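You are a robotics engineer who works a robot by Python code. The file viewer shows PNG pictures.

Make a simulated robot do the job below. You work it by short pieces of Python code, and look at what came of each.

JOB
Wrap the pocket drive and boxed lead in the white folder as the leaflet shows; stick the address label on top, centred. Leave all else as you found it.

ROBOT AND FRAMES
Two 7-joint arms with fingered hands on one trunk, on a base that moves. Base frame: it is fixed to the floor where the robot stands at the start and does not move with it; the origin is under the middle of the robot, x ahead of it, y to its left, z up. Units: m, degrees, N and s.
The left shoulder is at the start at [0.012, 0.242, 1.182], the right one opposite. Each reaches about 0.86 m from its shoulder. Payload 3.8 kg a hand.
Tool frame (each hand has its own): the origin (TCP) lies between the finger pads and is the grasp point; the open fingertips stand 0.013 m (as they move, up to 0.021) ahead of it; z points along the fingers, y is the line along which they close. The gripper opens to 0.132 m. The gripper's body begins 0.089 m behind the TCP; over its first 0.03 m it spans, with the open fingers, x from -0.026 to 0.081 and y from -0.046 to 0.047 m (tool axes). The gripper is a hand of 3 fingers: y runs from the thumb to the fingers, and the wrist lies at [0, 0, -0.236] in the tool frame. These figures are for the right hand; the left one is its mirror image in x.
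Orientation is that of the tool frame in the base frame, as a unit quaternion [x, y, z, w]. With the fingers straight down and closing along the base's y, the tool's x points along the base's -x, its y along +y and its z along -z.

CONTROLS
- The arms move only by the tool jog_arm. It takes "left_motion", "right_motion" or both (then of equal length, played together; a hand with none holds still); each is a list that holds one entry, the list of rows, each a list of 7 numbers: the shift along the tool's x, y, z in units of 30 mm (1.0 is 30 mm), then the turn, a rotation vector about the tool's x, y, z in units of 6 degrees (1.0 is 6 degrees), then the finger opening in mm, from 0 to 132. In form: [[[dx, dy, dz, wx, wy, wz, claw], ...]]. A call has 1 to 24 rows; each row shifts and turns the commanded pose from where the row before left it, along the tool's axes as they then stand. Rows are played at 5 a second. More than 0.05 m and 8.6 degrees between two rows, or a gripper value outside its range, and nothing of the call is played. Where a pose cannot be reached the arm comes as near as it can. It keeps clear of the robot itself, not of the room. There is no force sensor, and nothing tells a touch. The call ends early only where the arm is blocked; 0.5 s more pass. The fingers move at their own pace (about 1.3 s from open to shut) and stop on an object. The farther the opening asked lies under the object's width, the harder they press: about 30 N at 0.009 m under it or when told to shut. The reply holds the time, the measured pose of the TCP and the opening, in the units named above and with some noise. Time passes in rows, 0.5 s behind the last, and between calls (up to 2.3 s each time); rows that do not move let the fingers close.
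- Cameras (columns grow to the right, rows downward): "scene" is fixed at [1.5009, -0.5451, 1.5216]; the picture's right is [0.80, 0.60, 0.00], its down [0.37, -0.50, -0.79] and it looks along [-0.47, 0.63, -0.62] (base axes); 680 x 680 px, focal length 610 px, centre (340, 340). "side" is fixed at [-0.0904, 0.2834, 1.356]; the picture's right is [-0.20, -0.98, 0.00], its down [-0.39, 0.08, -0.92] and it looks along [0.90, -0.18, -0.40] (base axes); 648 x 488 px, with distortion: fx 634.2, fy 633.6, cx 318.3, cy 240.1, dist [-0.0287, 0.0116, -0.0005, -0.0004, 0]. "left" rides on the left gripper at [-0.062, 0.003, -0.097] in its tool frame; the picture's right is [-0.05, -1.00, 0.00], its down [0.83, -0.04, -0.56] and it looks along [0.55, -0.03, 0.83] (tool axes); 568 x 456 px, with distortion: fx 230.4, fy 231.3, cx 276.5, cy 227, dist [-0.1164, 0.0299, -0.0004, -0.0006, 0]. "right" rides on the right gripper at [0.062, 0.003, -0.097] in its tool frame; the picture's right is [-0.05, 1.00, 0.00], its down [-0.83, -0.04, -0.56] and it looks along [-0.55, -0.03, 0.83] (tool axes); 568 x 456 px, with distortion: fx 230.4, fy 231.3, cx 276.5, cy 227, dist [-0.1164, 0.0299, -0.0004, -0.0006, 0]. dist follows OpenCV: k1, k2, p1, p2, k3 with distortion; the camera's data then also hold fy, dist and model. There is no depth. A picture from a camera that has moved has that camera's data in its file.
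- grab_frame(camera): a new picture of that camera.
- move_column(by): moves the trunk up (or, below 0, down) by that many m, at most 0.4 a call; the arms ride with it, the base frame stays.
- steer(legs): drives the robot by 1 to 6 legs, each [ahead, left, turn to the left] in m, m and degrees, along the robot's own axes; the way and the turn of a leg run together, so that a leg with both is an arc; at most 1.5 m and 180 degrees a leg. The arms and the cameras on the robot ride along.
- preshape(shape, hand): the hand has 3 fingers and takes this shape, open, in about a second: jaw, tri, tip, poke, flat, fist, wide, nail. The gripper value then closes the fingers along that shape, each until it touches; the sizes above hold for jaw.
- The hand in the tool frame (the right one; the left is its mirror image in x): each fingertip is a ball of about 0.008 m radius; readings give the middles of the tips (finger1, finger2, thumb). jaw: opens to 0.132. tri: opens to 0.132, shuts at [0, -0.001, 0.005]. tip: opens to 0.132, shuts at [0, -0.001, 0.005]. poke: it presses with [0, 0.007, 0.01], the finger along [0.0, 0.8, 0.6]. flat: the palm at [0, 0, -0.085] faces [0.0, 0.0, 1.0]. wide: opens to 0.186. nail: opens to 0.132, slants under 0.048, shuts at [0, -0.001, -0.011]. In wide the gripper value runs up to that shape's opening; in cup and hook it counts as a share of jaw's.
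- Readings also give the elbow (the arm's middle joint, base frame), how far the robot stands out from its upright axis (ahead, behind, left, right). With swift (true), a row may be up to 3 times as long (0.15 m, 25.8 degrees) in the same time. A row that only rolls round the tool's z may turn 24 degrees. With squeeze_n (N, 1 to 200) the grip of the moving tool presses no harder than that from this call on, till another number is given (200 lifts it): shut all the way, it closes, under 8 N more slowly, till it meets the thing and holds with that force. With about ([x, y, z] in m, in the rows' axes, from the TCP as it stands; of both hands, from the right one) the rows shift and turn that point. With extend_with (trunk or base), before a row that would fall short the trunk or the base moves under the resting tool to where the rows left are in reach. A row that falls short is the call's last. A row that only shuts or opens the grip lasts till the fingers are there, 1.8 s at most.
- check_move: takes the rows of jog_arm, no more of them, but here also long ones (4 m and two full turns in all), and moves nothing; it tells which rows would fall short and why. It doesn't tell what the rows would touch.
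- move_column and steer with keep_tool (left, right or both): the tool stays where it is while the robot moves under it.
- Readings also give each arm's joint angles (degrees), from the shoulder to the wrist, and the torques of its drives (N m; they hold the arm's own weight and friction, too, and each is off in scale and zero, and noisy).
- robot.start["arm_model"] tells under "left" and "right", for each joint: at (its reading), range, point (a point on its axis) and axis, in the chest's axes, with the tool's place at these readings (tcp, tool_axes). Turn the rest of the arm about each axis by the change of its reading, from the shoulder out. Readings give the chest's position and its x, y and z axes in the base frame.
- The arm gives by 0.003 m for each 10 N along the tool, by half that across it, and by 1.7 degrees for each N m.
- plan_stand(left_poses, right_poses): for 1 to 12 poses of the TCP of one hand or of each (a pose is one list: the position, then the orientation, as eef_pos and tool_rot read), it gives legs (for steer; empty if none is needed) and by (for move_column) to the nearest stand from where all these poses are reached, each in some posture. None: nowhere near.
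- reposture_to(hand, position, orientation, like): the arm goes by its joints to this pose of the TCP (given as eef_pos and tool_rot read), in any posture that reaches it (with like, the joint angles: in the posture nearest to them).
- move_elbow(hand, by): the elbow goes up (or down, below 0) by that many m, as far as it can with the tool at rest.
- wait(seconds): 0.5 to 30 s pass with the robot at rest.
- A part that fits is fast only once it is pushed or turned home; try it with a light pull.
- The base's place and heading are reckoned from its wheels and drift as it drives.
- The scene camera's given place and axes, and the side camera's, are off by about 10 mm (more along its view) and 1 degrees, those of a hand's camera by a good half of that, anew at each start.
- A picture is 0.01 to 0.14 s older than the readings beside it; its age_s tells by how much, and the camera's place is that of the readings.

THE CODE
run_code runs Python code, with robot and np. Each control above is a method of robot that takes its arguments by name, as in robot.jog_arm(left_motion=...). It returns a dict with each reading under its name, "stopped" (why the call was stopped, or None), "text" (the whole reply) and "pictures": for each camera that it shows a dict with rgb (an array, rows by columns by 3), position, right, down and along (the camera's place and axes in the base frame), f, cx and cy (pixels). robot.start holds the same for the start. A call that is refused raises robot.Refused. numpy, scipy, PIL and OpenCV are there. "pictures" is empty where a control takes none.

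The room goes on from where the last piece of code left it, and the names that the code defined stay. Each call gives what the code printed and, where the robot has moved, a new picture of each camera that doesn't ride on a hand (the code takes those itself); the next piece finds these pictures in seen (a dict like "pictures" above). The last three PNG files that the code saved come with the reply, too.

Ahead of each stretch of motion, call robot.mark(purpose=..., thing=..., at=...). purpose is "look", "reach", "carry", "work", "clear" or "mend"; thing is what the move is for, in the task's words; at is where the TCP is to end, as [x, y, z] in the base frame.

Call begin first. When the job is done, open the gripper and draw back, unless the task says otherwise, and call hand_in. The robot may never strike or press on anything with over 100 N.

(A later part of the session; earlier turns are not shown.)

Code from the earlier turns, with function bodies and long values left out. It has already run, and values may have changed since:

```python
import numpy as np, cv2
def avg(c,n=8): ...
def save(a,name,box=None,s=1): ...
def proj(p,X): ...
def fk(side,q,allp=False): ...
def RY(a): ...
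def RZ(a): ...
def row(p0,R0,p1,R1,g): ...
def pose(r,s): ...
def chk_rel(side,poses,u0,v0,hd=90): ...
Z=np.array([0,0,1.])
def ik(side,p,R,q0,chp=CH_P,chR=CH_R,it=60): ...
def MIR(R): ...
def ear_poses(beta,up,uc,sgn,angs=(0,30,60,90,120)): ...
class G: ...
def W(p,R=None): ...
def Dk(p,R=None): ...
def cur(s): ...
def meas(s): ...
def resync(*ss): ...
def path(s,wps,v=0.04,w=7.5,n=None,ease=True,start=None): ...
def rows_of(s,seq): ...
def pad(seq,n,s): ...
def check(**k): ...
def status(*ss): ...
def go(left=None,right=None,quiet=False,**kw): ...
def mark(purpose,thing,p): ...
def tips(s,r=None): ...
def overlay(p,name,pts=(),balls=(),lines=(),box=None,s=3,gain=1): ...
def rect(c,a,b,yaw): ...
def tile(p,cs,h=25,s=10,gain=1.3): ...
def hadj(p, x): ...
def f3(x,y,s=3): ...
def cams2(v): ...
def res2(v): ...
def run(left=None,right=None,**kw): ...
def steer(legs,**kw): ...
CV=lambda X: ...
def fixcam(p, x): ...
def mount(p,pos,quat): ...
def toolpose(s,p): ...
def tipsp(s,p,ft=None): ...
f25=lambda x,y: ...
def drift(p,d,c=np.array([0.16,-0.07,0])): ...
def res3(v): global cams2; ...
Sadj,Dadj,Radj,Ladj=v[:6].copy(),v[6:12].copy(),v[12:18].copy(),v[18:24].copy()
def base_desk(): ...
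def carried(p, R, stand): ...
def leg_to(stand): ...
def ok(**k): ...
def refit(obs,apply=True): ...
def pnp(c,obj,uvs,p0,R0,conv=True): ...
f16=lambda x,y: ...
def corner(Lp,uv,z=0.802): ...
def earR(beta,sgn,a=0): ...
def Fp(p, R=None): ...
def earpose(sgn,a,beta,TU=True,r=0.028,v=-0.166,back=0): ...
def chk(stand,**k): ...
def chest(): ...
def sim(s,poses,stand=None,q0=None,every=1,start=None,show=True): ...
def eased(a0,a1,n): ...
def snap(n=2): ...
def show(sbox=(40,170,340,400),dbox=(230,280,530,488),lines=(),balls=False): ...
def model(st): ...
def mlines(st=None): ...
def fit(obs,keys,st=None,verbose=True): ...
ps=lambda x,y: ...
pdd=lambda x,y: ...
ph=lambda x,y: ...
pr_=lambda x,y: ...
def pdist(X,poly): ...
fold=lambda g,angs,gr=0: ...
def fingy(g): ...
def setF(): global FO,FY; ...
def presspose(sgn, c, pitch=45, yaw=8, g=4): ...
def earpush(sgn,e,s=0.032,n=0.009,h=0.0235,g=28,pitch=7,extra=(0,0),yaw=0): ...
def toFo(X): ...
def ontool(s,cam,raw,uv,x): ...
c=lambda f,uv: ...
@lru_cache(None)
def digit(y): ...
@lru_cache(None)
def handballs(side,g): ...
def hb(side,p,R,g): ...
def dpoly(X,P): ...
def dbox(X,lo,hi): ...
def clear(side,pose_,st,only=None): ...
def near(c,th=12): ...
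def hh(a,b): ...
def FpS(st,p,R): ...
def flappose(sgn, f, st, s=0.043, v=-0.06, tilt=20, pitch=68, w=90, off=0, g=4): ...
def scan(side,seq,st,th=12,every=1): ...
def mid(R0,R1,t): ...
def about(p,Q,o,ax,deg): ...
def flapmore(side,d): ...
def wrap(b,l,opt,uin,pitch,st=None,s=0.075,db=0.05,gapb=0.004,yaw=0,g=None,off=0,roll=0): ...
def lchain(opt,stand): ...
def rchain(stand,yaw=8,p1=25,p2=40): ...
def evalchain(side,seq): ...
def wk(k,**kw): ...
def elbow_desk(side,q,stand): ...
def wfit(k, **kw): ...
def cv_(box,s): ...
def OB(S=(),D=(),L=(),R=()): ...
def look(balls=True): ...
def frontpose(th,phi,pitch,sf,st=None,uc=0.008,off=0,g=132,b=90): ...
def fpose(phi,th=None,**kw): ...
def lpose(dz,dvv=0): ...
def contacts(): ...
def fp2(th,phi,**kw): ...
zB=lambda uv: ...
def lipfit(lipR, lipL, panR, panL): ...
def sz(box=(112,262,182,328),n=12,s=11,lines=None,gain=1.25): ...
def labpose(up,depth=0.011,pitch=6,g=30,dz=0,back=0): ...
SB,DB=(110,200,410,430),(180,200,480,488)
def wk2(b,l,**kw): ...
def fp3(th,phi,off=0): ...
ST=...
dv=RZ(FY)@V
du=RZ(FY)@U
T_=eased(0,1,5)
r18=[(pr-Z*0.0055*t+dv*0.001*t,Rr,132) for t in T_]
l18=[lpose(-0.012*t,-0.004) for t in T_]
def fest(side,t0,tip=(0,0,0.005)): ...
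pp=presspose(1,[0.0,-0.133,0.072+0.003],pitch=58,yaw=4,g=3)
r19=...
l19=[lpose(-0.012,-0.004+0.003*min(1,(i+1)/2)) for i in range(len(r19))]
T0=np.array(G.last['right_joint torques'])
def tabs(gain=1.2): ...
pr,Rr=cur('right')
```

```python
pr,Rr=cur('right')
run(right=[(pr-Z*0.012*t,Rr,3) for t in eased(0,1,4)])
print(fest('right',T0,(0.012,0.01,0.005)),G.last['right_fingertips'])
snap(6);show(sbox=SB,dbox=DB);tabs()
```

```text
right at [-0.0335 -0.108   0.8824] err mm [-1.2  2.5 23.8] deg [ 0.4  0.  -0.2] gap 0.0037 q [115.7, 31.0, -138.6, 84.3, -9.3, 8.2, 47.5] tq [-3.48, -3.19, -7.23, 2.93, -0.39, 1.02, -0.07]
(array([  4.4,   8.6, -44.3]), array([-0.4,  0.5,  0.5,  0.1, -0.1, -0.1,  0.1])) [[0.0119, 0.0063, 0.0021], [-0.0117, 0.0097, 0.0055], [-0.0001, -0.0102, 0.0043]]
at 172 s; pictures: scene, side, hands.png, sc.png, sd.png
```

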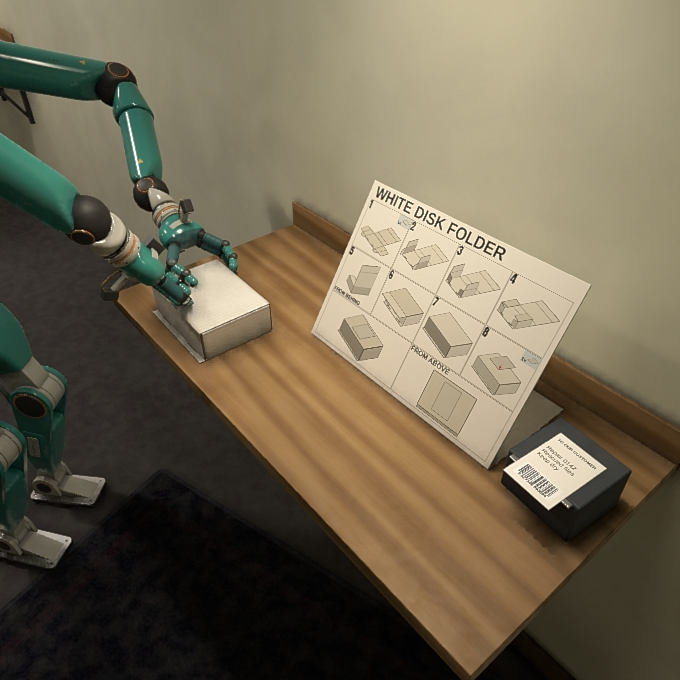

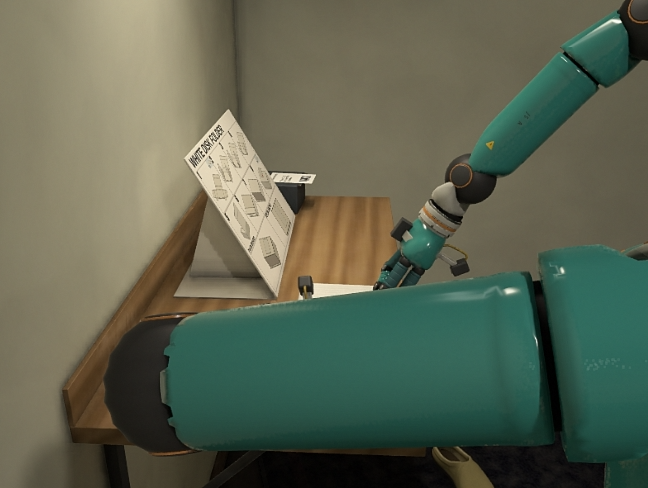

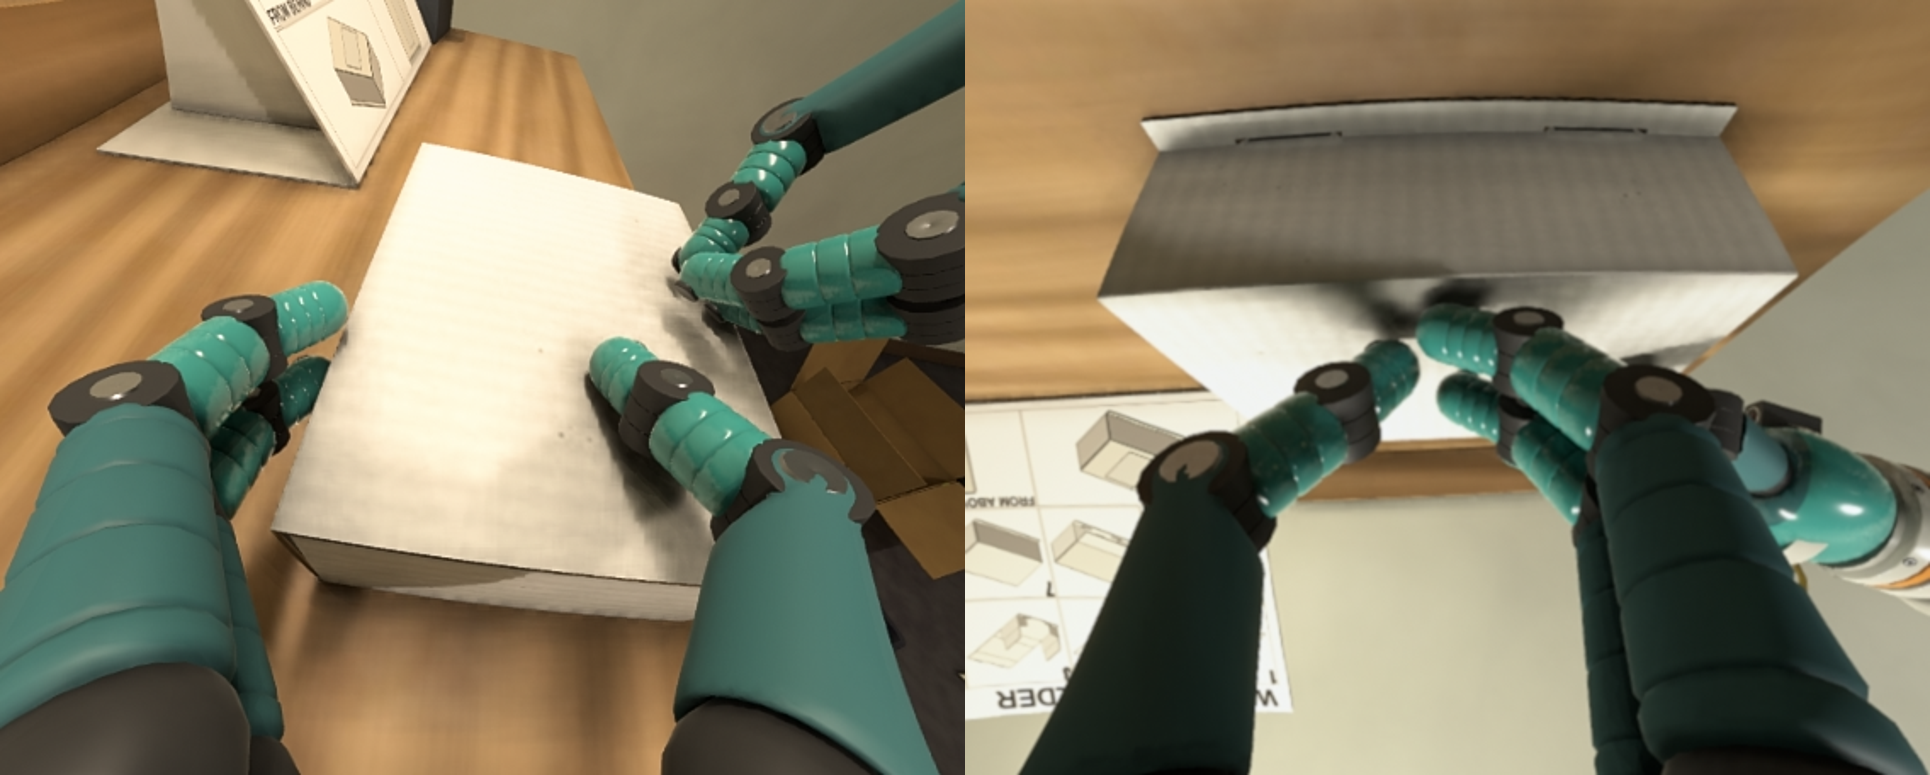

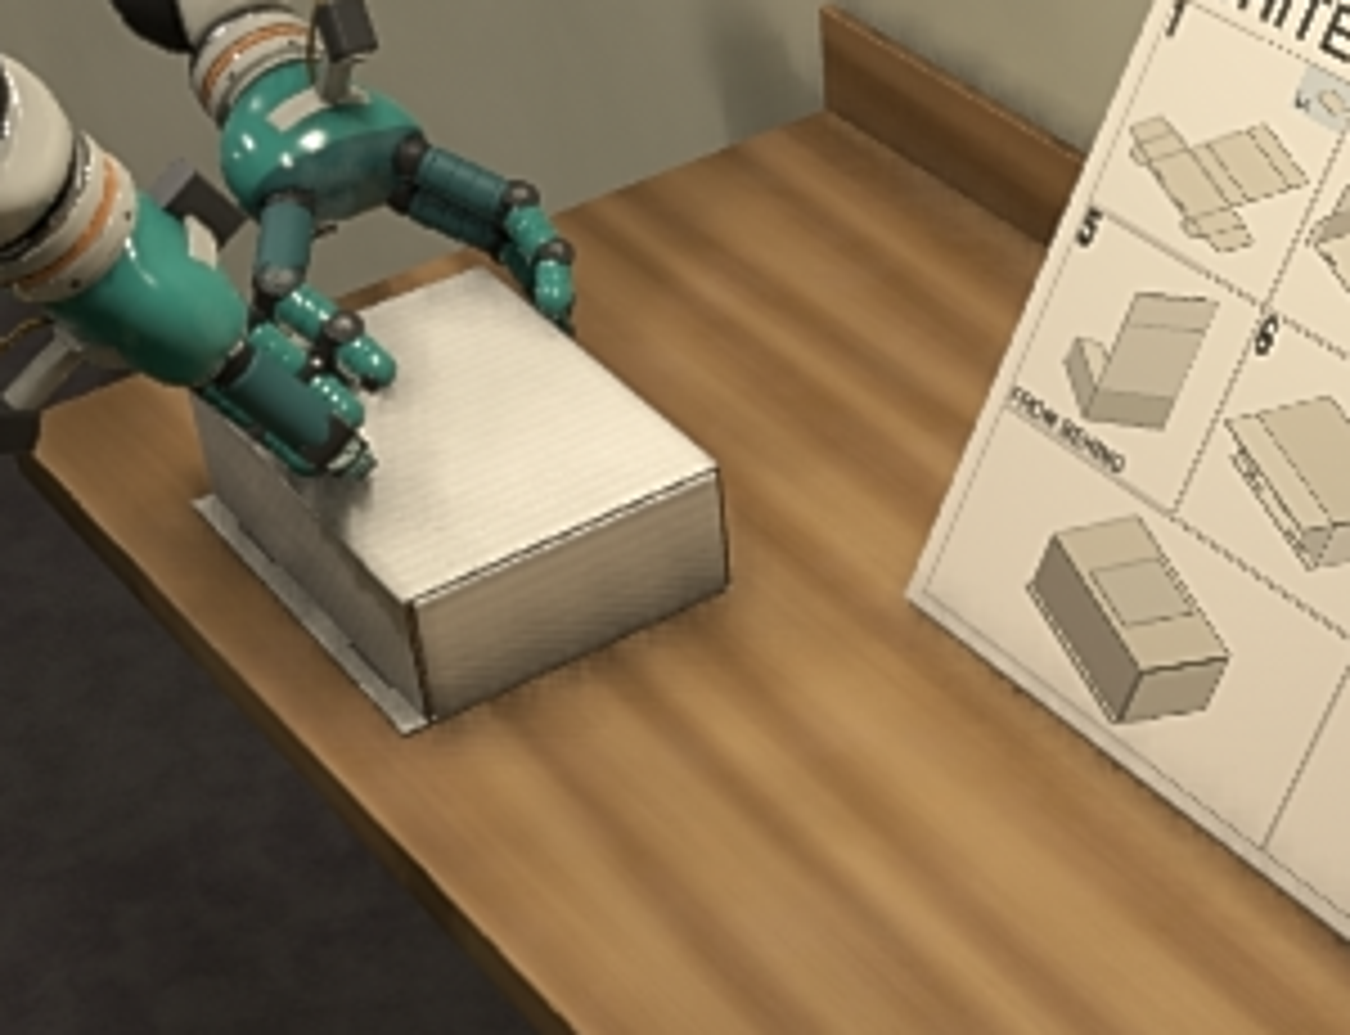

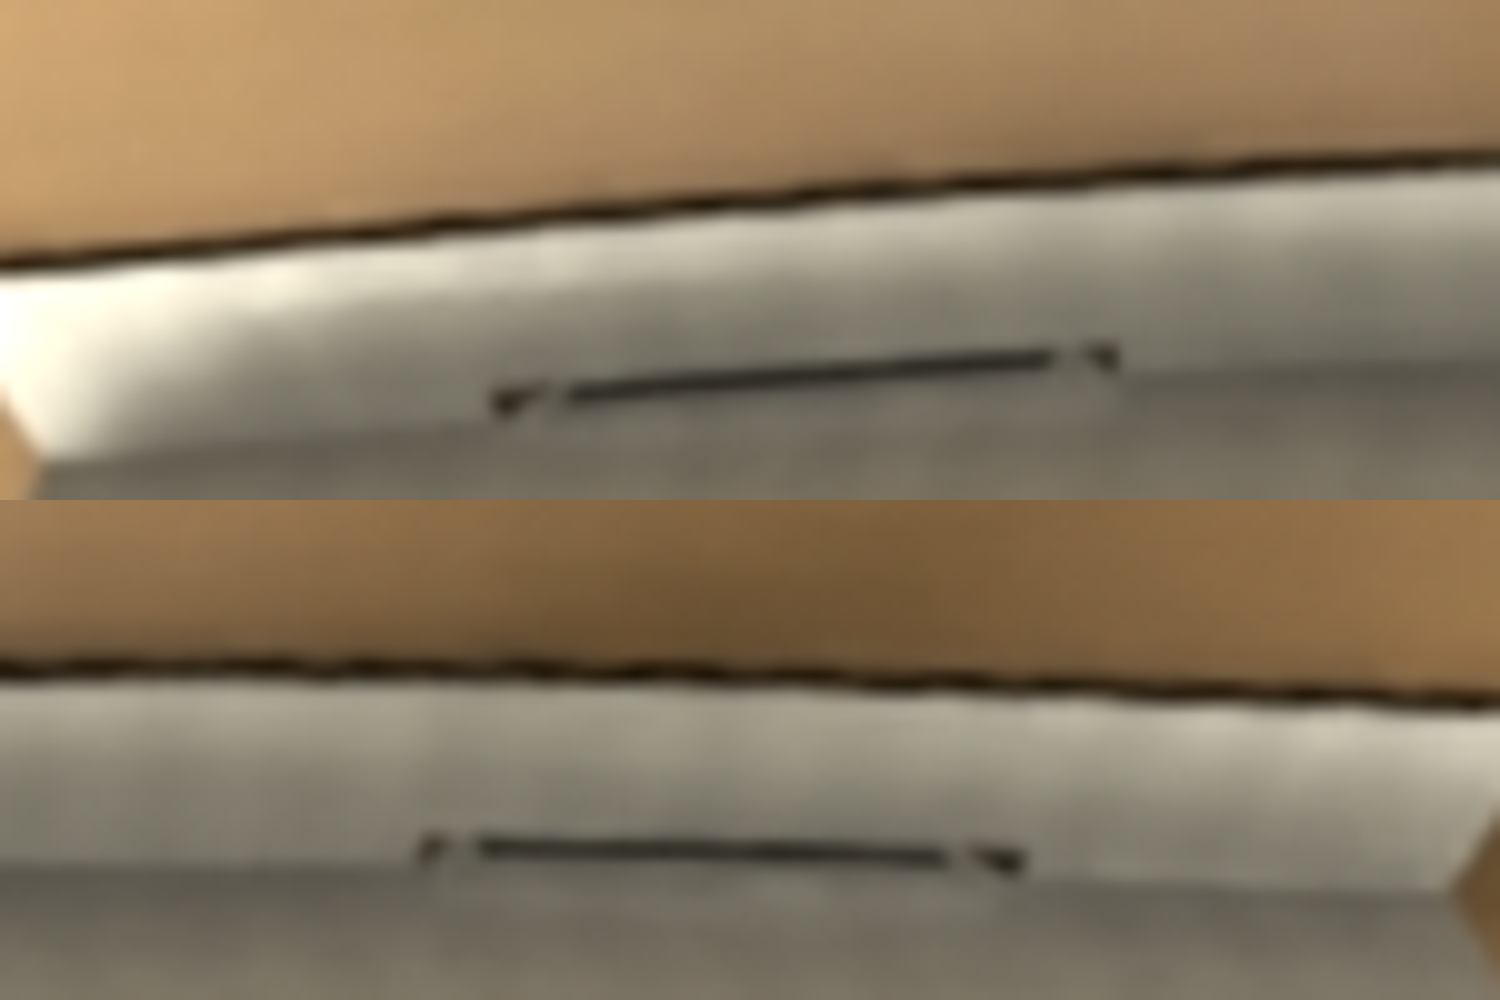

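```python
pr,Rr=cur('right');zt=0.8865
lz=np.interp(np.arange(1,10),[0,4],[-0.012,0.002]);lv_=np.interp(np.arange(1,10),[0,4],[-0.001,0.007])
rz=np.interp(np.arange(1,10),[0,3,7,9],[pr[2],pr[2]+0.013,zt-0.003,zt])
run(left=[lpose(a,b) for a,b in zip(lz,lv_)],right=[(np.r_[pr[:2],z_],Rr,3) for z_ in rz])
print(fest('right',T0,(0.012,0.01,0.005)),G.last['right_fingertips'])
snap(6);show(sbox=SB,dbox=DB);tabs()
```

```text
left at [-0.0877 -0.0131  0.8697] err mm [-1.5 -2.3  1.7] deg [ 0.1 -0.  -0.2] gap 0.0774 q [63.9, 52.6, -82.4, 91.7, -30.8, -11.6, -146.1] tq [13.69, 4.93, 7.28, 1.13, -0.12, -0.44, -0.07]
right at [-0.0324 -0.1091  0.8875] err mm [-0.1  1.5  1. ] deg [ 0.1  0.  -0.1] gap 0.0028 q [117.3, 31.5, -139.2, 85.8, -9.2, 8.2, 47.7] tq [16.57, 5.14, 1.84, -3.24, 0.31, -0.32, -0.02]
(array([ 0.8,  1.1, -2.2]), array([-0.7,  0.8,  0.8, -0.1, -0.1,  0.3, -0.1])) [[0.0117, 0.0095, 0.0063], [-0.0117, 0.0097, 0.0055], [-0.0001, -0.0102, 0.0043]]
at 175 s; pictures: scene, side, hands.png, sc.png, sd.png
```

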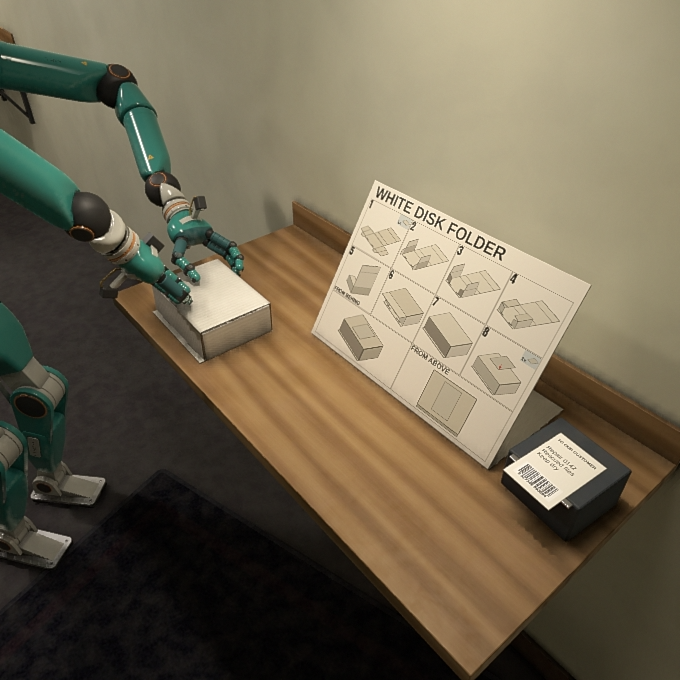

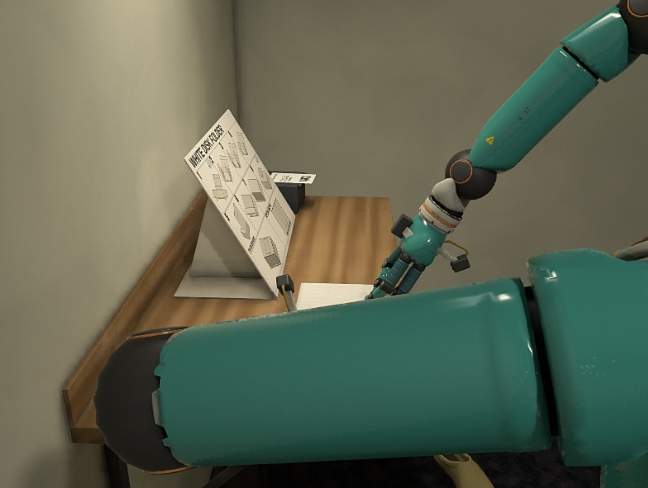

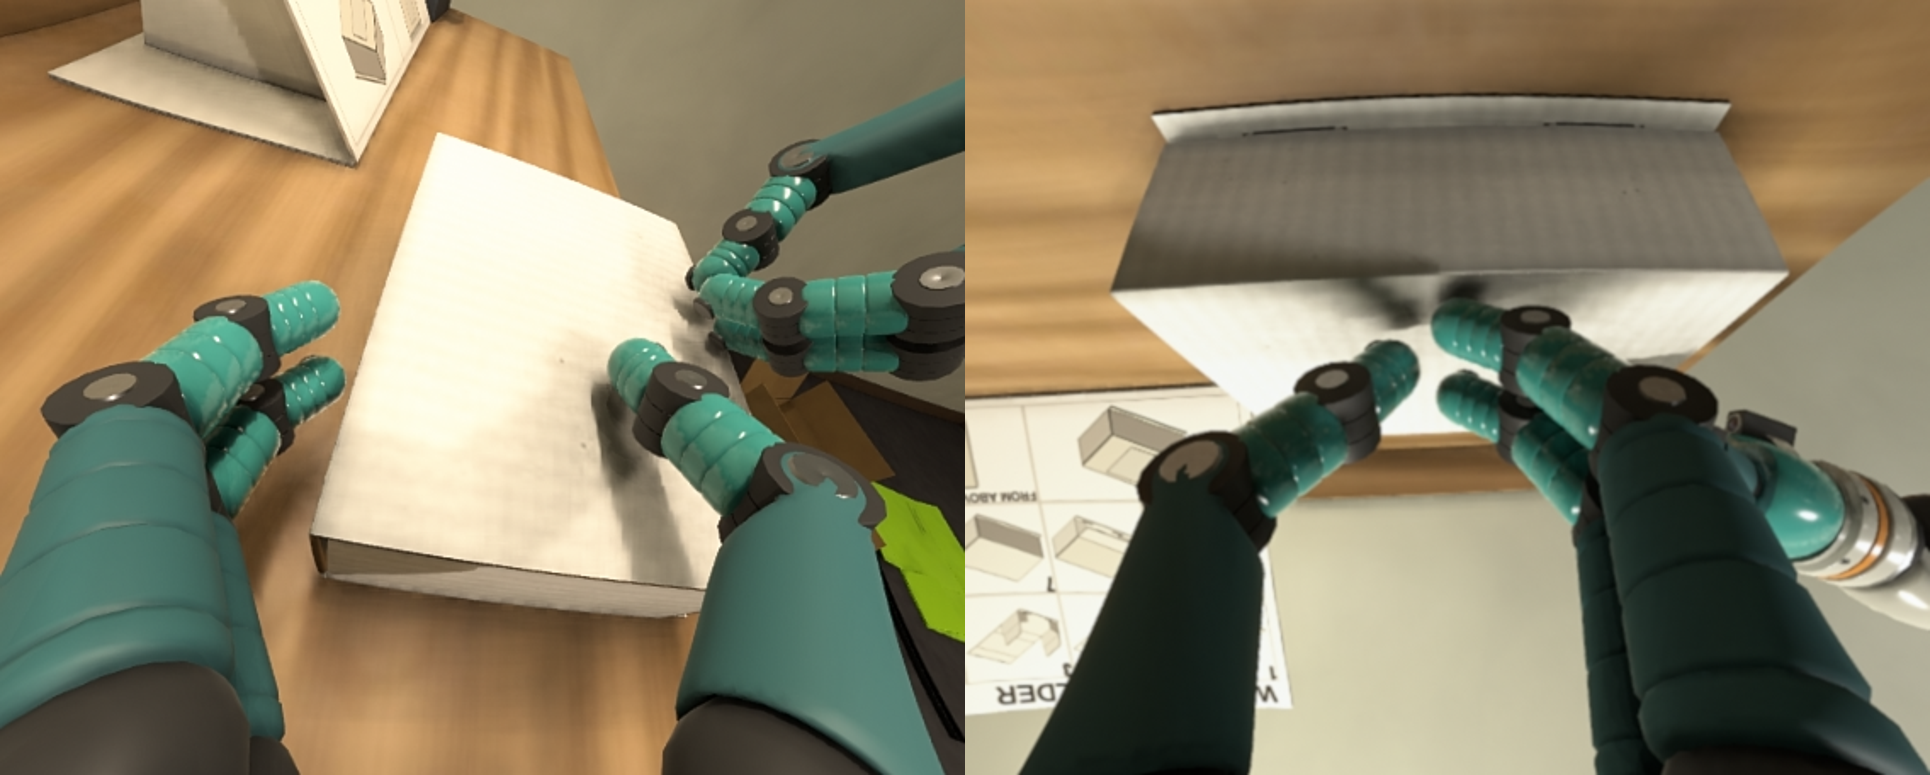

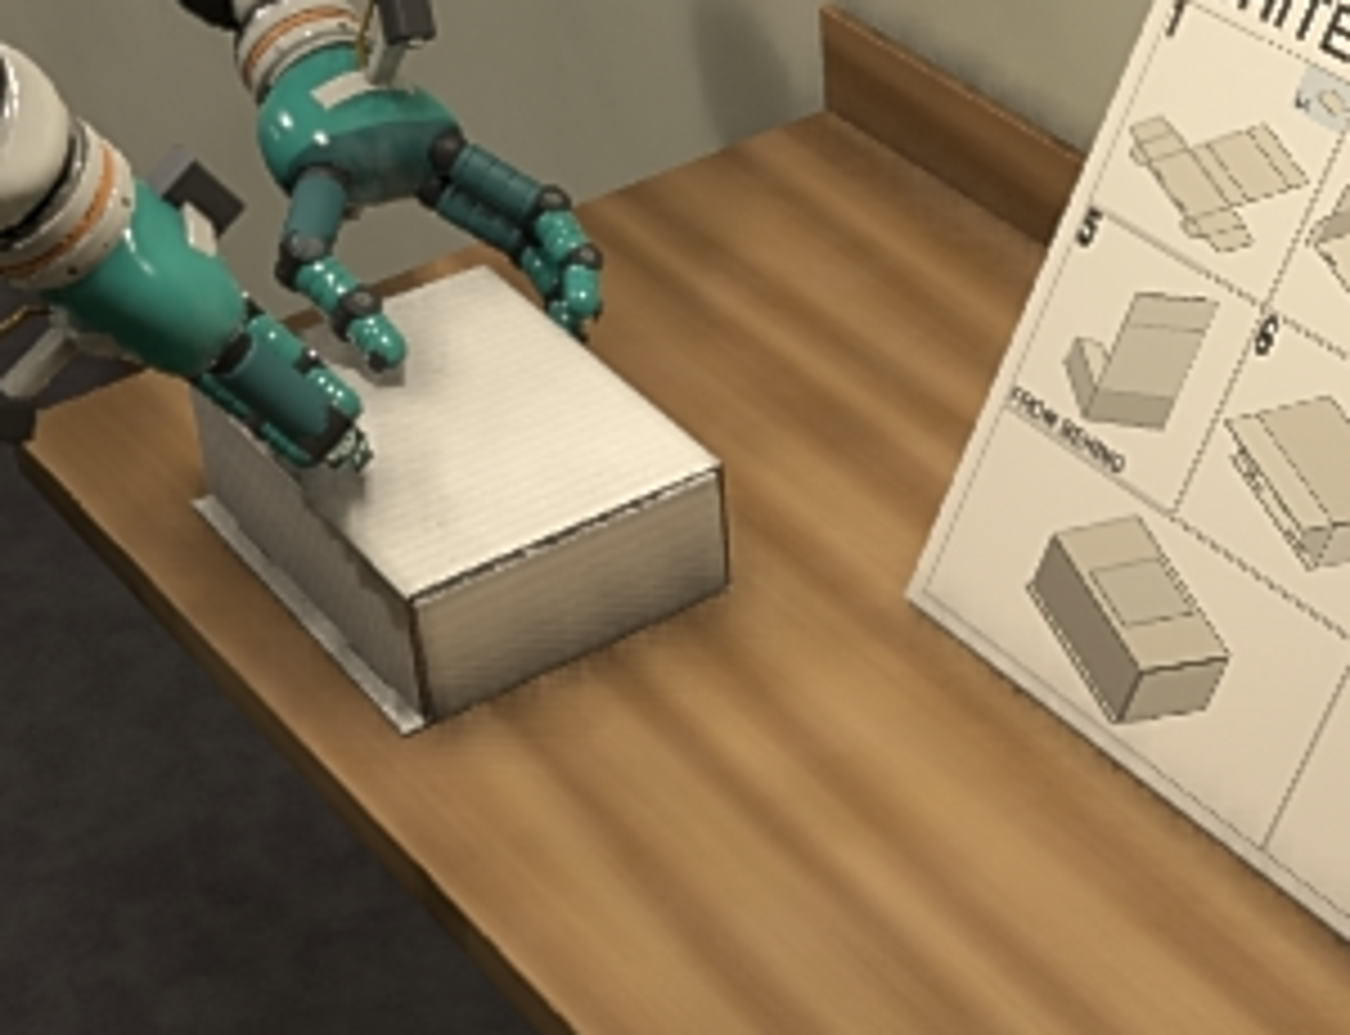

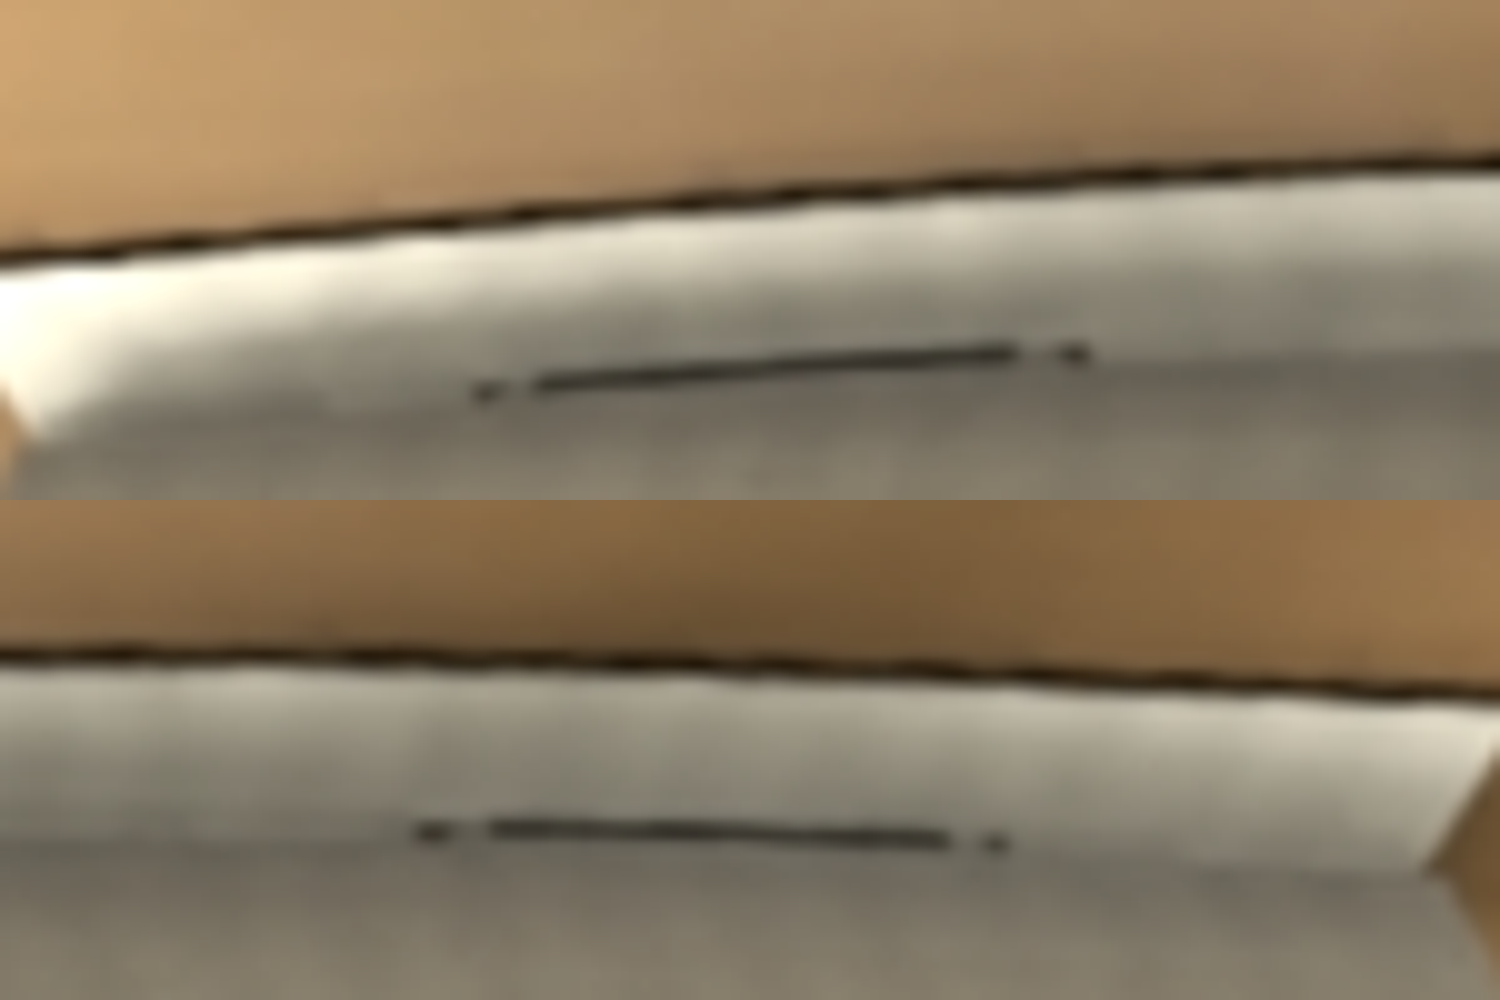

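```python
A0=np.array(G.Rr['rgb'],float);B0=np.array(G.L['rgb'],float);S0=np.array(avg('scene',10)['rgb'],float)
def prof(A,x0,x1,y0,y1): return A[y0:y1,x0:x1].mean((1,2))
G.last=robot.wait(seconds=4);snap(6);A1=np.array(G.Rr['rgb'],float)
for x0,x1 in((185,195),(365,375)):
    print(np.round(prof(A0,x0,x1,68,84)).astype(int),'\n',np.round(prof(A1,x0,x1,68,84)).astype(int))
for x0,x1 in((130,140),(430,440)):
    print(np.round(prof(A0,x0,x1,152,172)).astype(int),'\n',np.round(prof(A1,x0,x1,152,172)).astype(int))
status('right');print(fest('right',T0,(0.012,0.01,0.005)),G.last['right_fingertips'])
save(np.hstack([overlay(G.Lc,None,box=(380,130,470,230),s=8),overlay(G.Rc,None,box=(240,140,340,240),s=8)]),'hands.png');tabs()
```

```text
[129 119 111 106 102 102 103  91  56  50  75  83  84  85  87  90] 
 [144 132 119 109 104 101  97  94  93  91  85  80  80  82  83  85]
[105 103 103  95  59  45  76  86  85  85  87  90  92  93  95  96] 
 [106 103 100  97  93  90  84  79  79  81  83  86  87  88  89  90]
[ 71  69  68  67  66  66  65  64  64  63  62  62  62  62  65  83 129 181 208 216] 
 [ 74  72  71  69  68  67  65  65  64  63  63  63  63  66  82 121 173 206 214 217]
[109 107 106 104 102 106 125 150 178 199 207 211 215 219 223 227 230 233 234 235] 
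 [106 104 102 100 108 130 156 192 205 208 211 215 218 222 226 228 231 232 233 234]
right at [-0.0329 -0.1097  0.8874] err mm [-0.6  0.9  0.9] deg [ 0.1  0.1 -0.1] gap 0.0031 q [117.1, 31.4, -139.1, 85.6, -9.1, 8.4, 47.6] tq [16.88, 4.5, 1.3, -2.82, 0.25, -0.45, 0.0]
(array([ 0.3,  0.6, -2.1]), array([-0.2,  0.3,  0.3,  0. , -0.1,  0. , -0. ])) [[0.0117, 0.0095, 0.0063], [-0.0117, 0.0097, 0.0055], [-0.0001, -0.0102, 0.0043]]
at 179 s; pictures: scene, side, hands.png, sd.png
```

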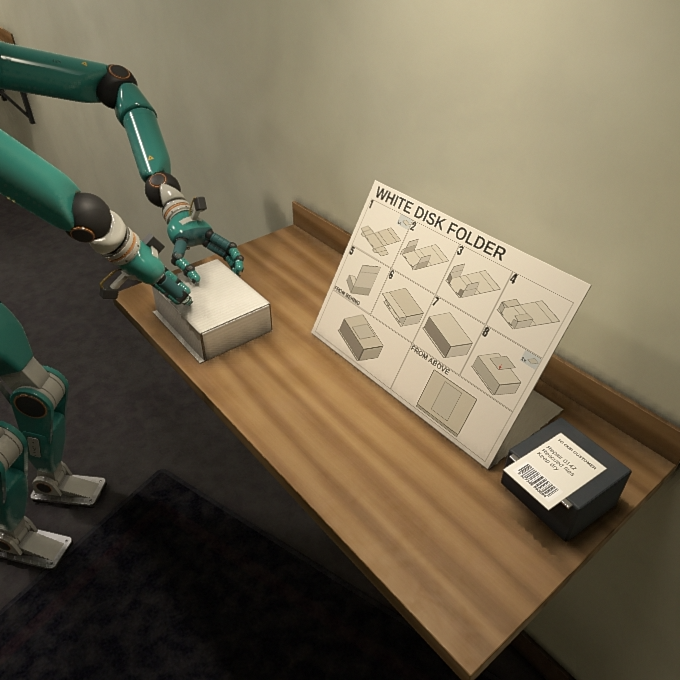

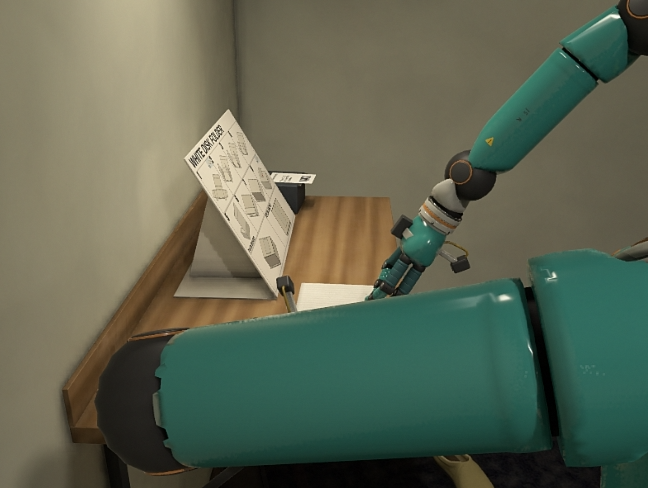

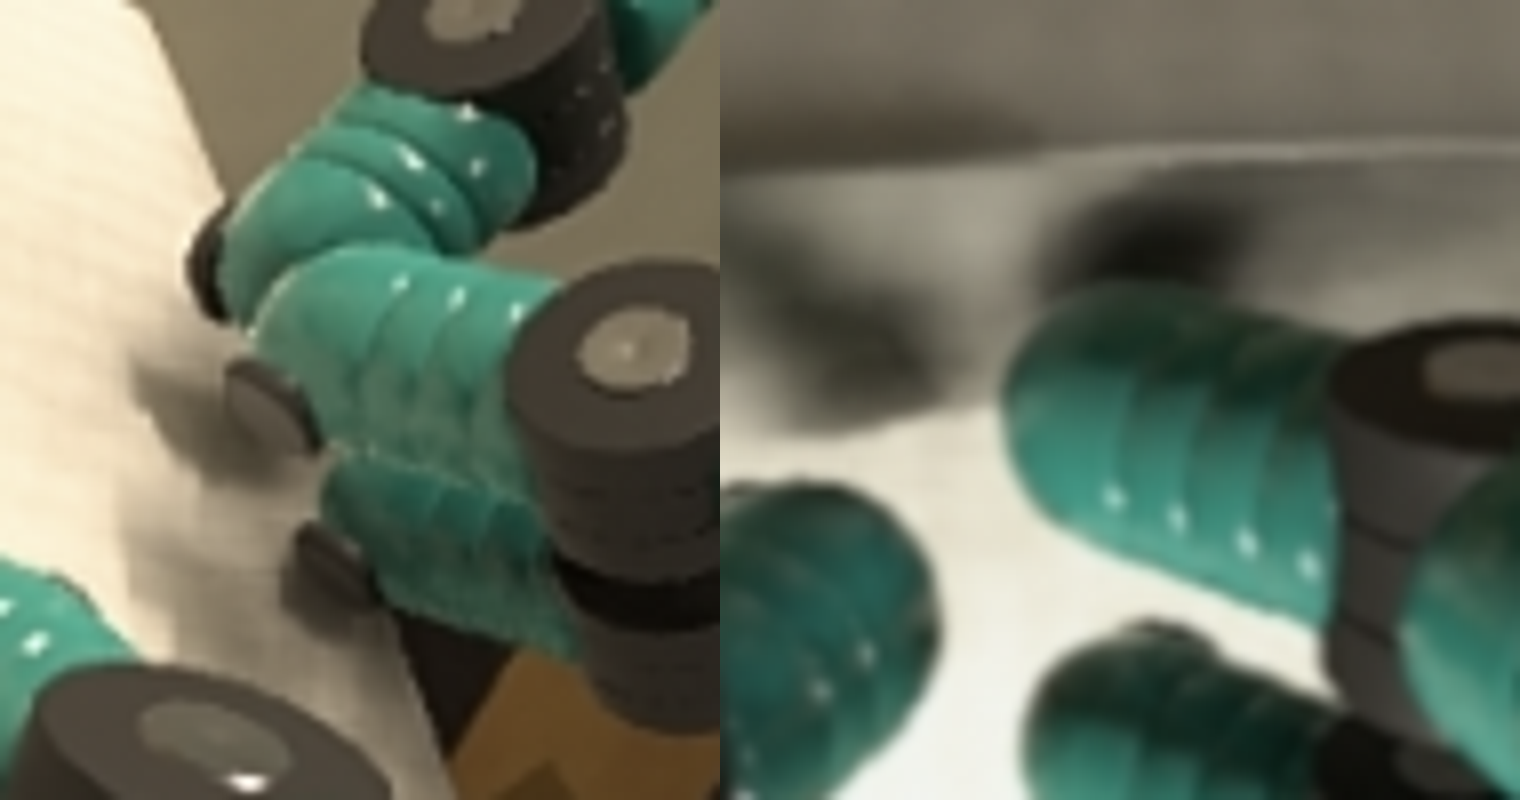

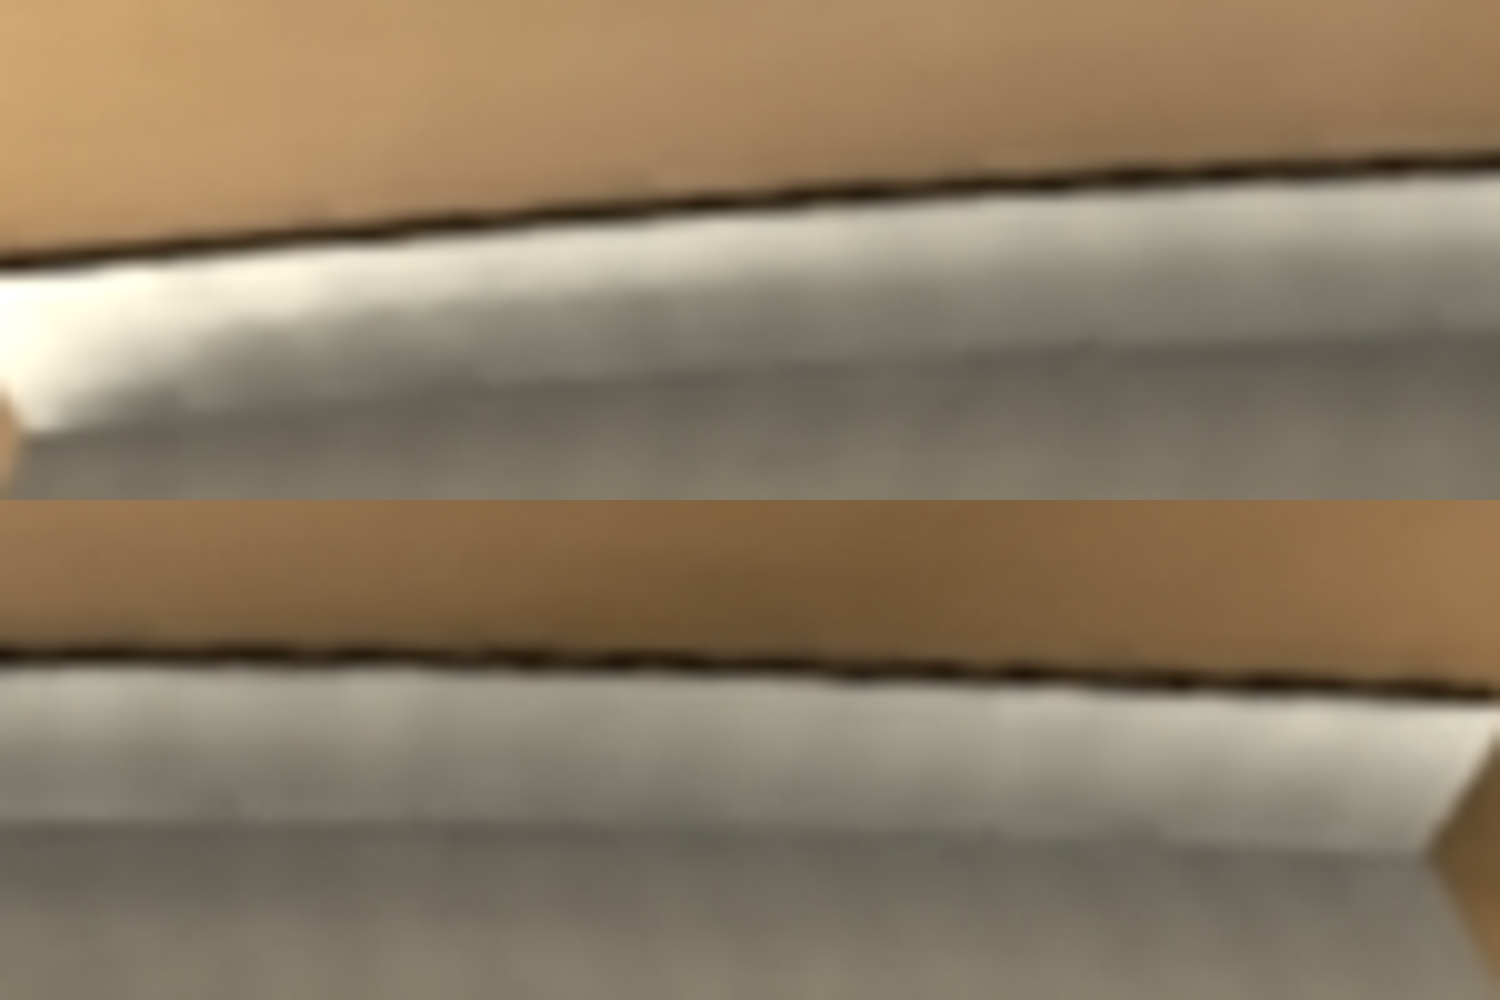

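```python
pr,Rr=cur('right')
run(right=[(pr+Z*0.001,Rr,3),(pr+Z*0.002,Rr,3)])
G.last=robot.wait(seconds=3);snap(6);A2=np.array(G.Rr['rgb'],float)
for x0,x1 in((185,195),(365,375)): print(np.round(prof(A2,x0,x1,50,84)).astype(int))
for x0,x1 in((130,140),(430,440)): print(np.round(prof(A2,x0,x1,152,172)).astype(int))
status('right');print(fest('right',T0,(0.012,0.01,0.005)),G.last['right_fingertips'])
save(np.hstack([overlay(G.Lc,None,box=(380,130,470,230),s=8),overlay(G.Rc,None,box=(240,140,340,240),s=8)]),'hands.png');tabs();sz(box=(145,300,215,368))
```

```text
right at [-0.0322 -0.1092  0.8905] err mm [0.  1.4 2. ] deg [-0.1  0.1 -0.2] gap 0.0026 q [117.6, 31.6, -139.2, 85.8, -9.0, 8.6, 47.7] tq [18.67, 5.04, 2.03, -3.04, 0.35, -0.41, 0.05]
[104 103 101  98  98  87  48  49 111 156 162 155 148 137 123 113 108 104  99  94  91  89  84  79  75  75  77  79  82  84  85  86  87  90]
[ 60  56  39  25  66 116 127 125 123 119 116 111 105 102 100  97  95  95  94  84  78  78  79  79  80  82  83  86  88  91  92  93  95  95]
[ 68  66  64  63  62  63  70  99 151 198 210 212 215 218 220 223 225 228 230 232]
[188 196 199 202 206 210 214 218 221 223 225 226 228 229 229 228 228 227 227 227]
right at [-0.0322 -0.1088  0.8909] err mm [0.1 1.7 2.4] deg [-0.1  0.1 -0. ] gap 0.0026 q [117.6, 31.6, -139.2, 85.8, -9.0, 8.7, 47.8] tq [17.8, 4.98, 1.87, -3.06, 0.28, -0.45, 0.05]
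(array([0. , 0.1, 0.1]), array([-0.3,  0.4,  0.4, -0. , -0.1,  0.1, -0. ])) [[0.0115, 0.0092, 0.0058], [-0.0117, 0.0097, 0.0055], [-0.0001, -0.0102, 0.0043]]
at 184 s; pictures: scene, side, hands.png, sd.png, sc.png
```

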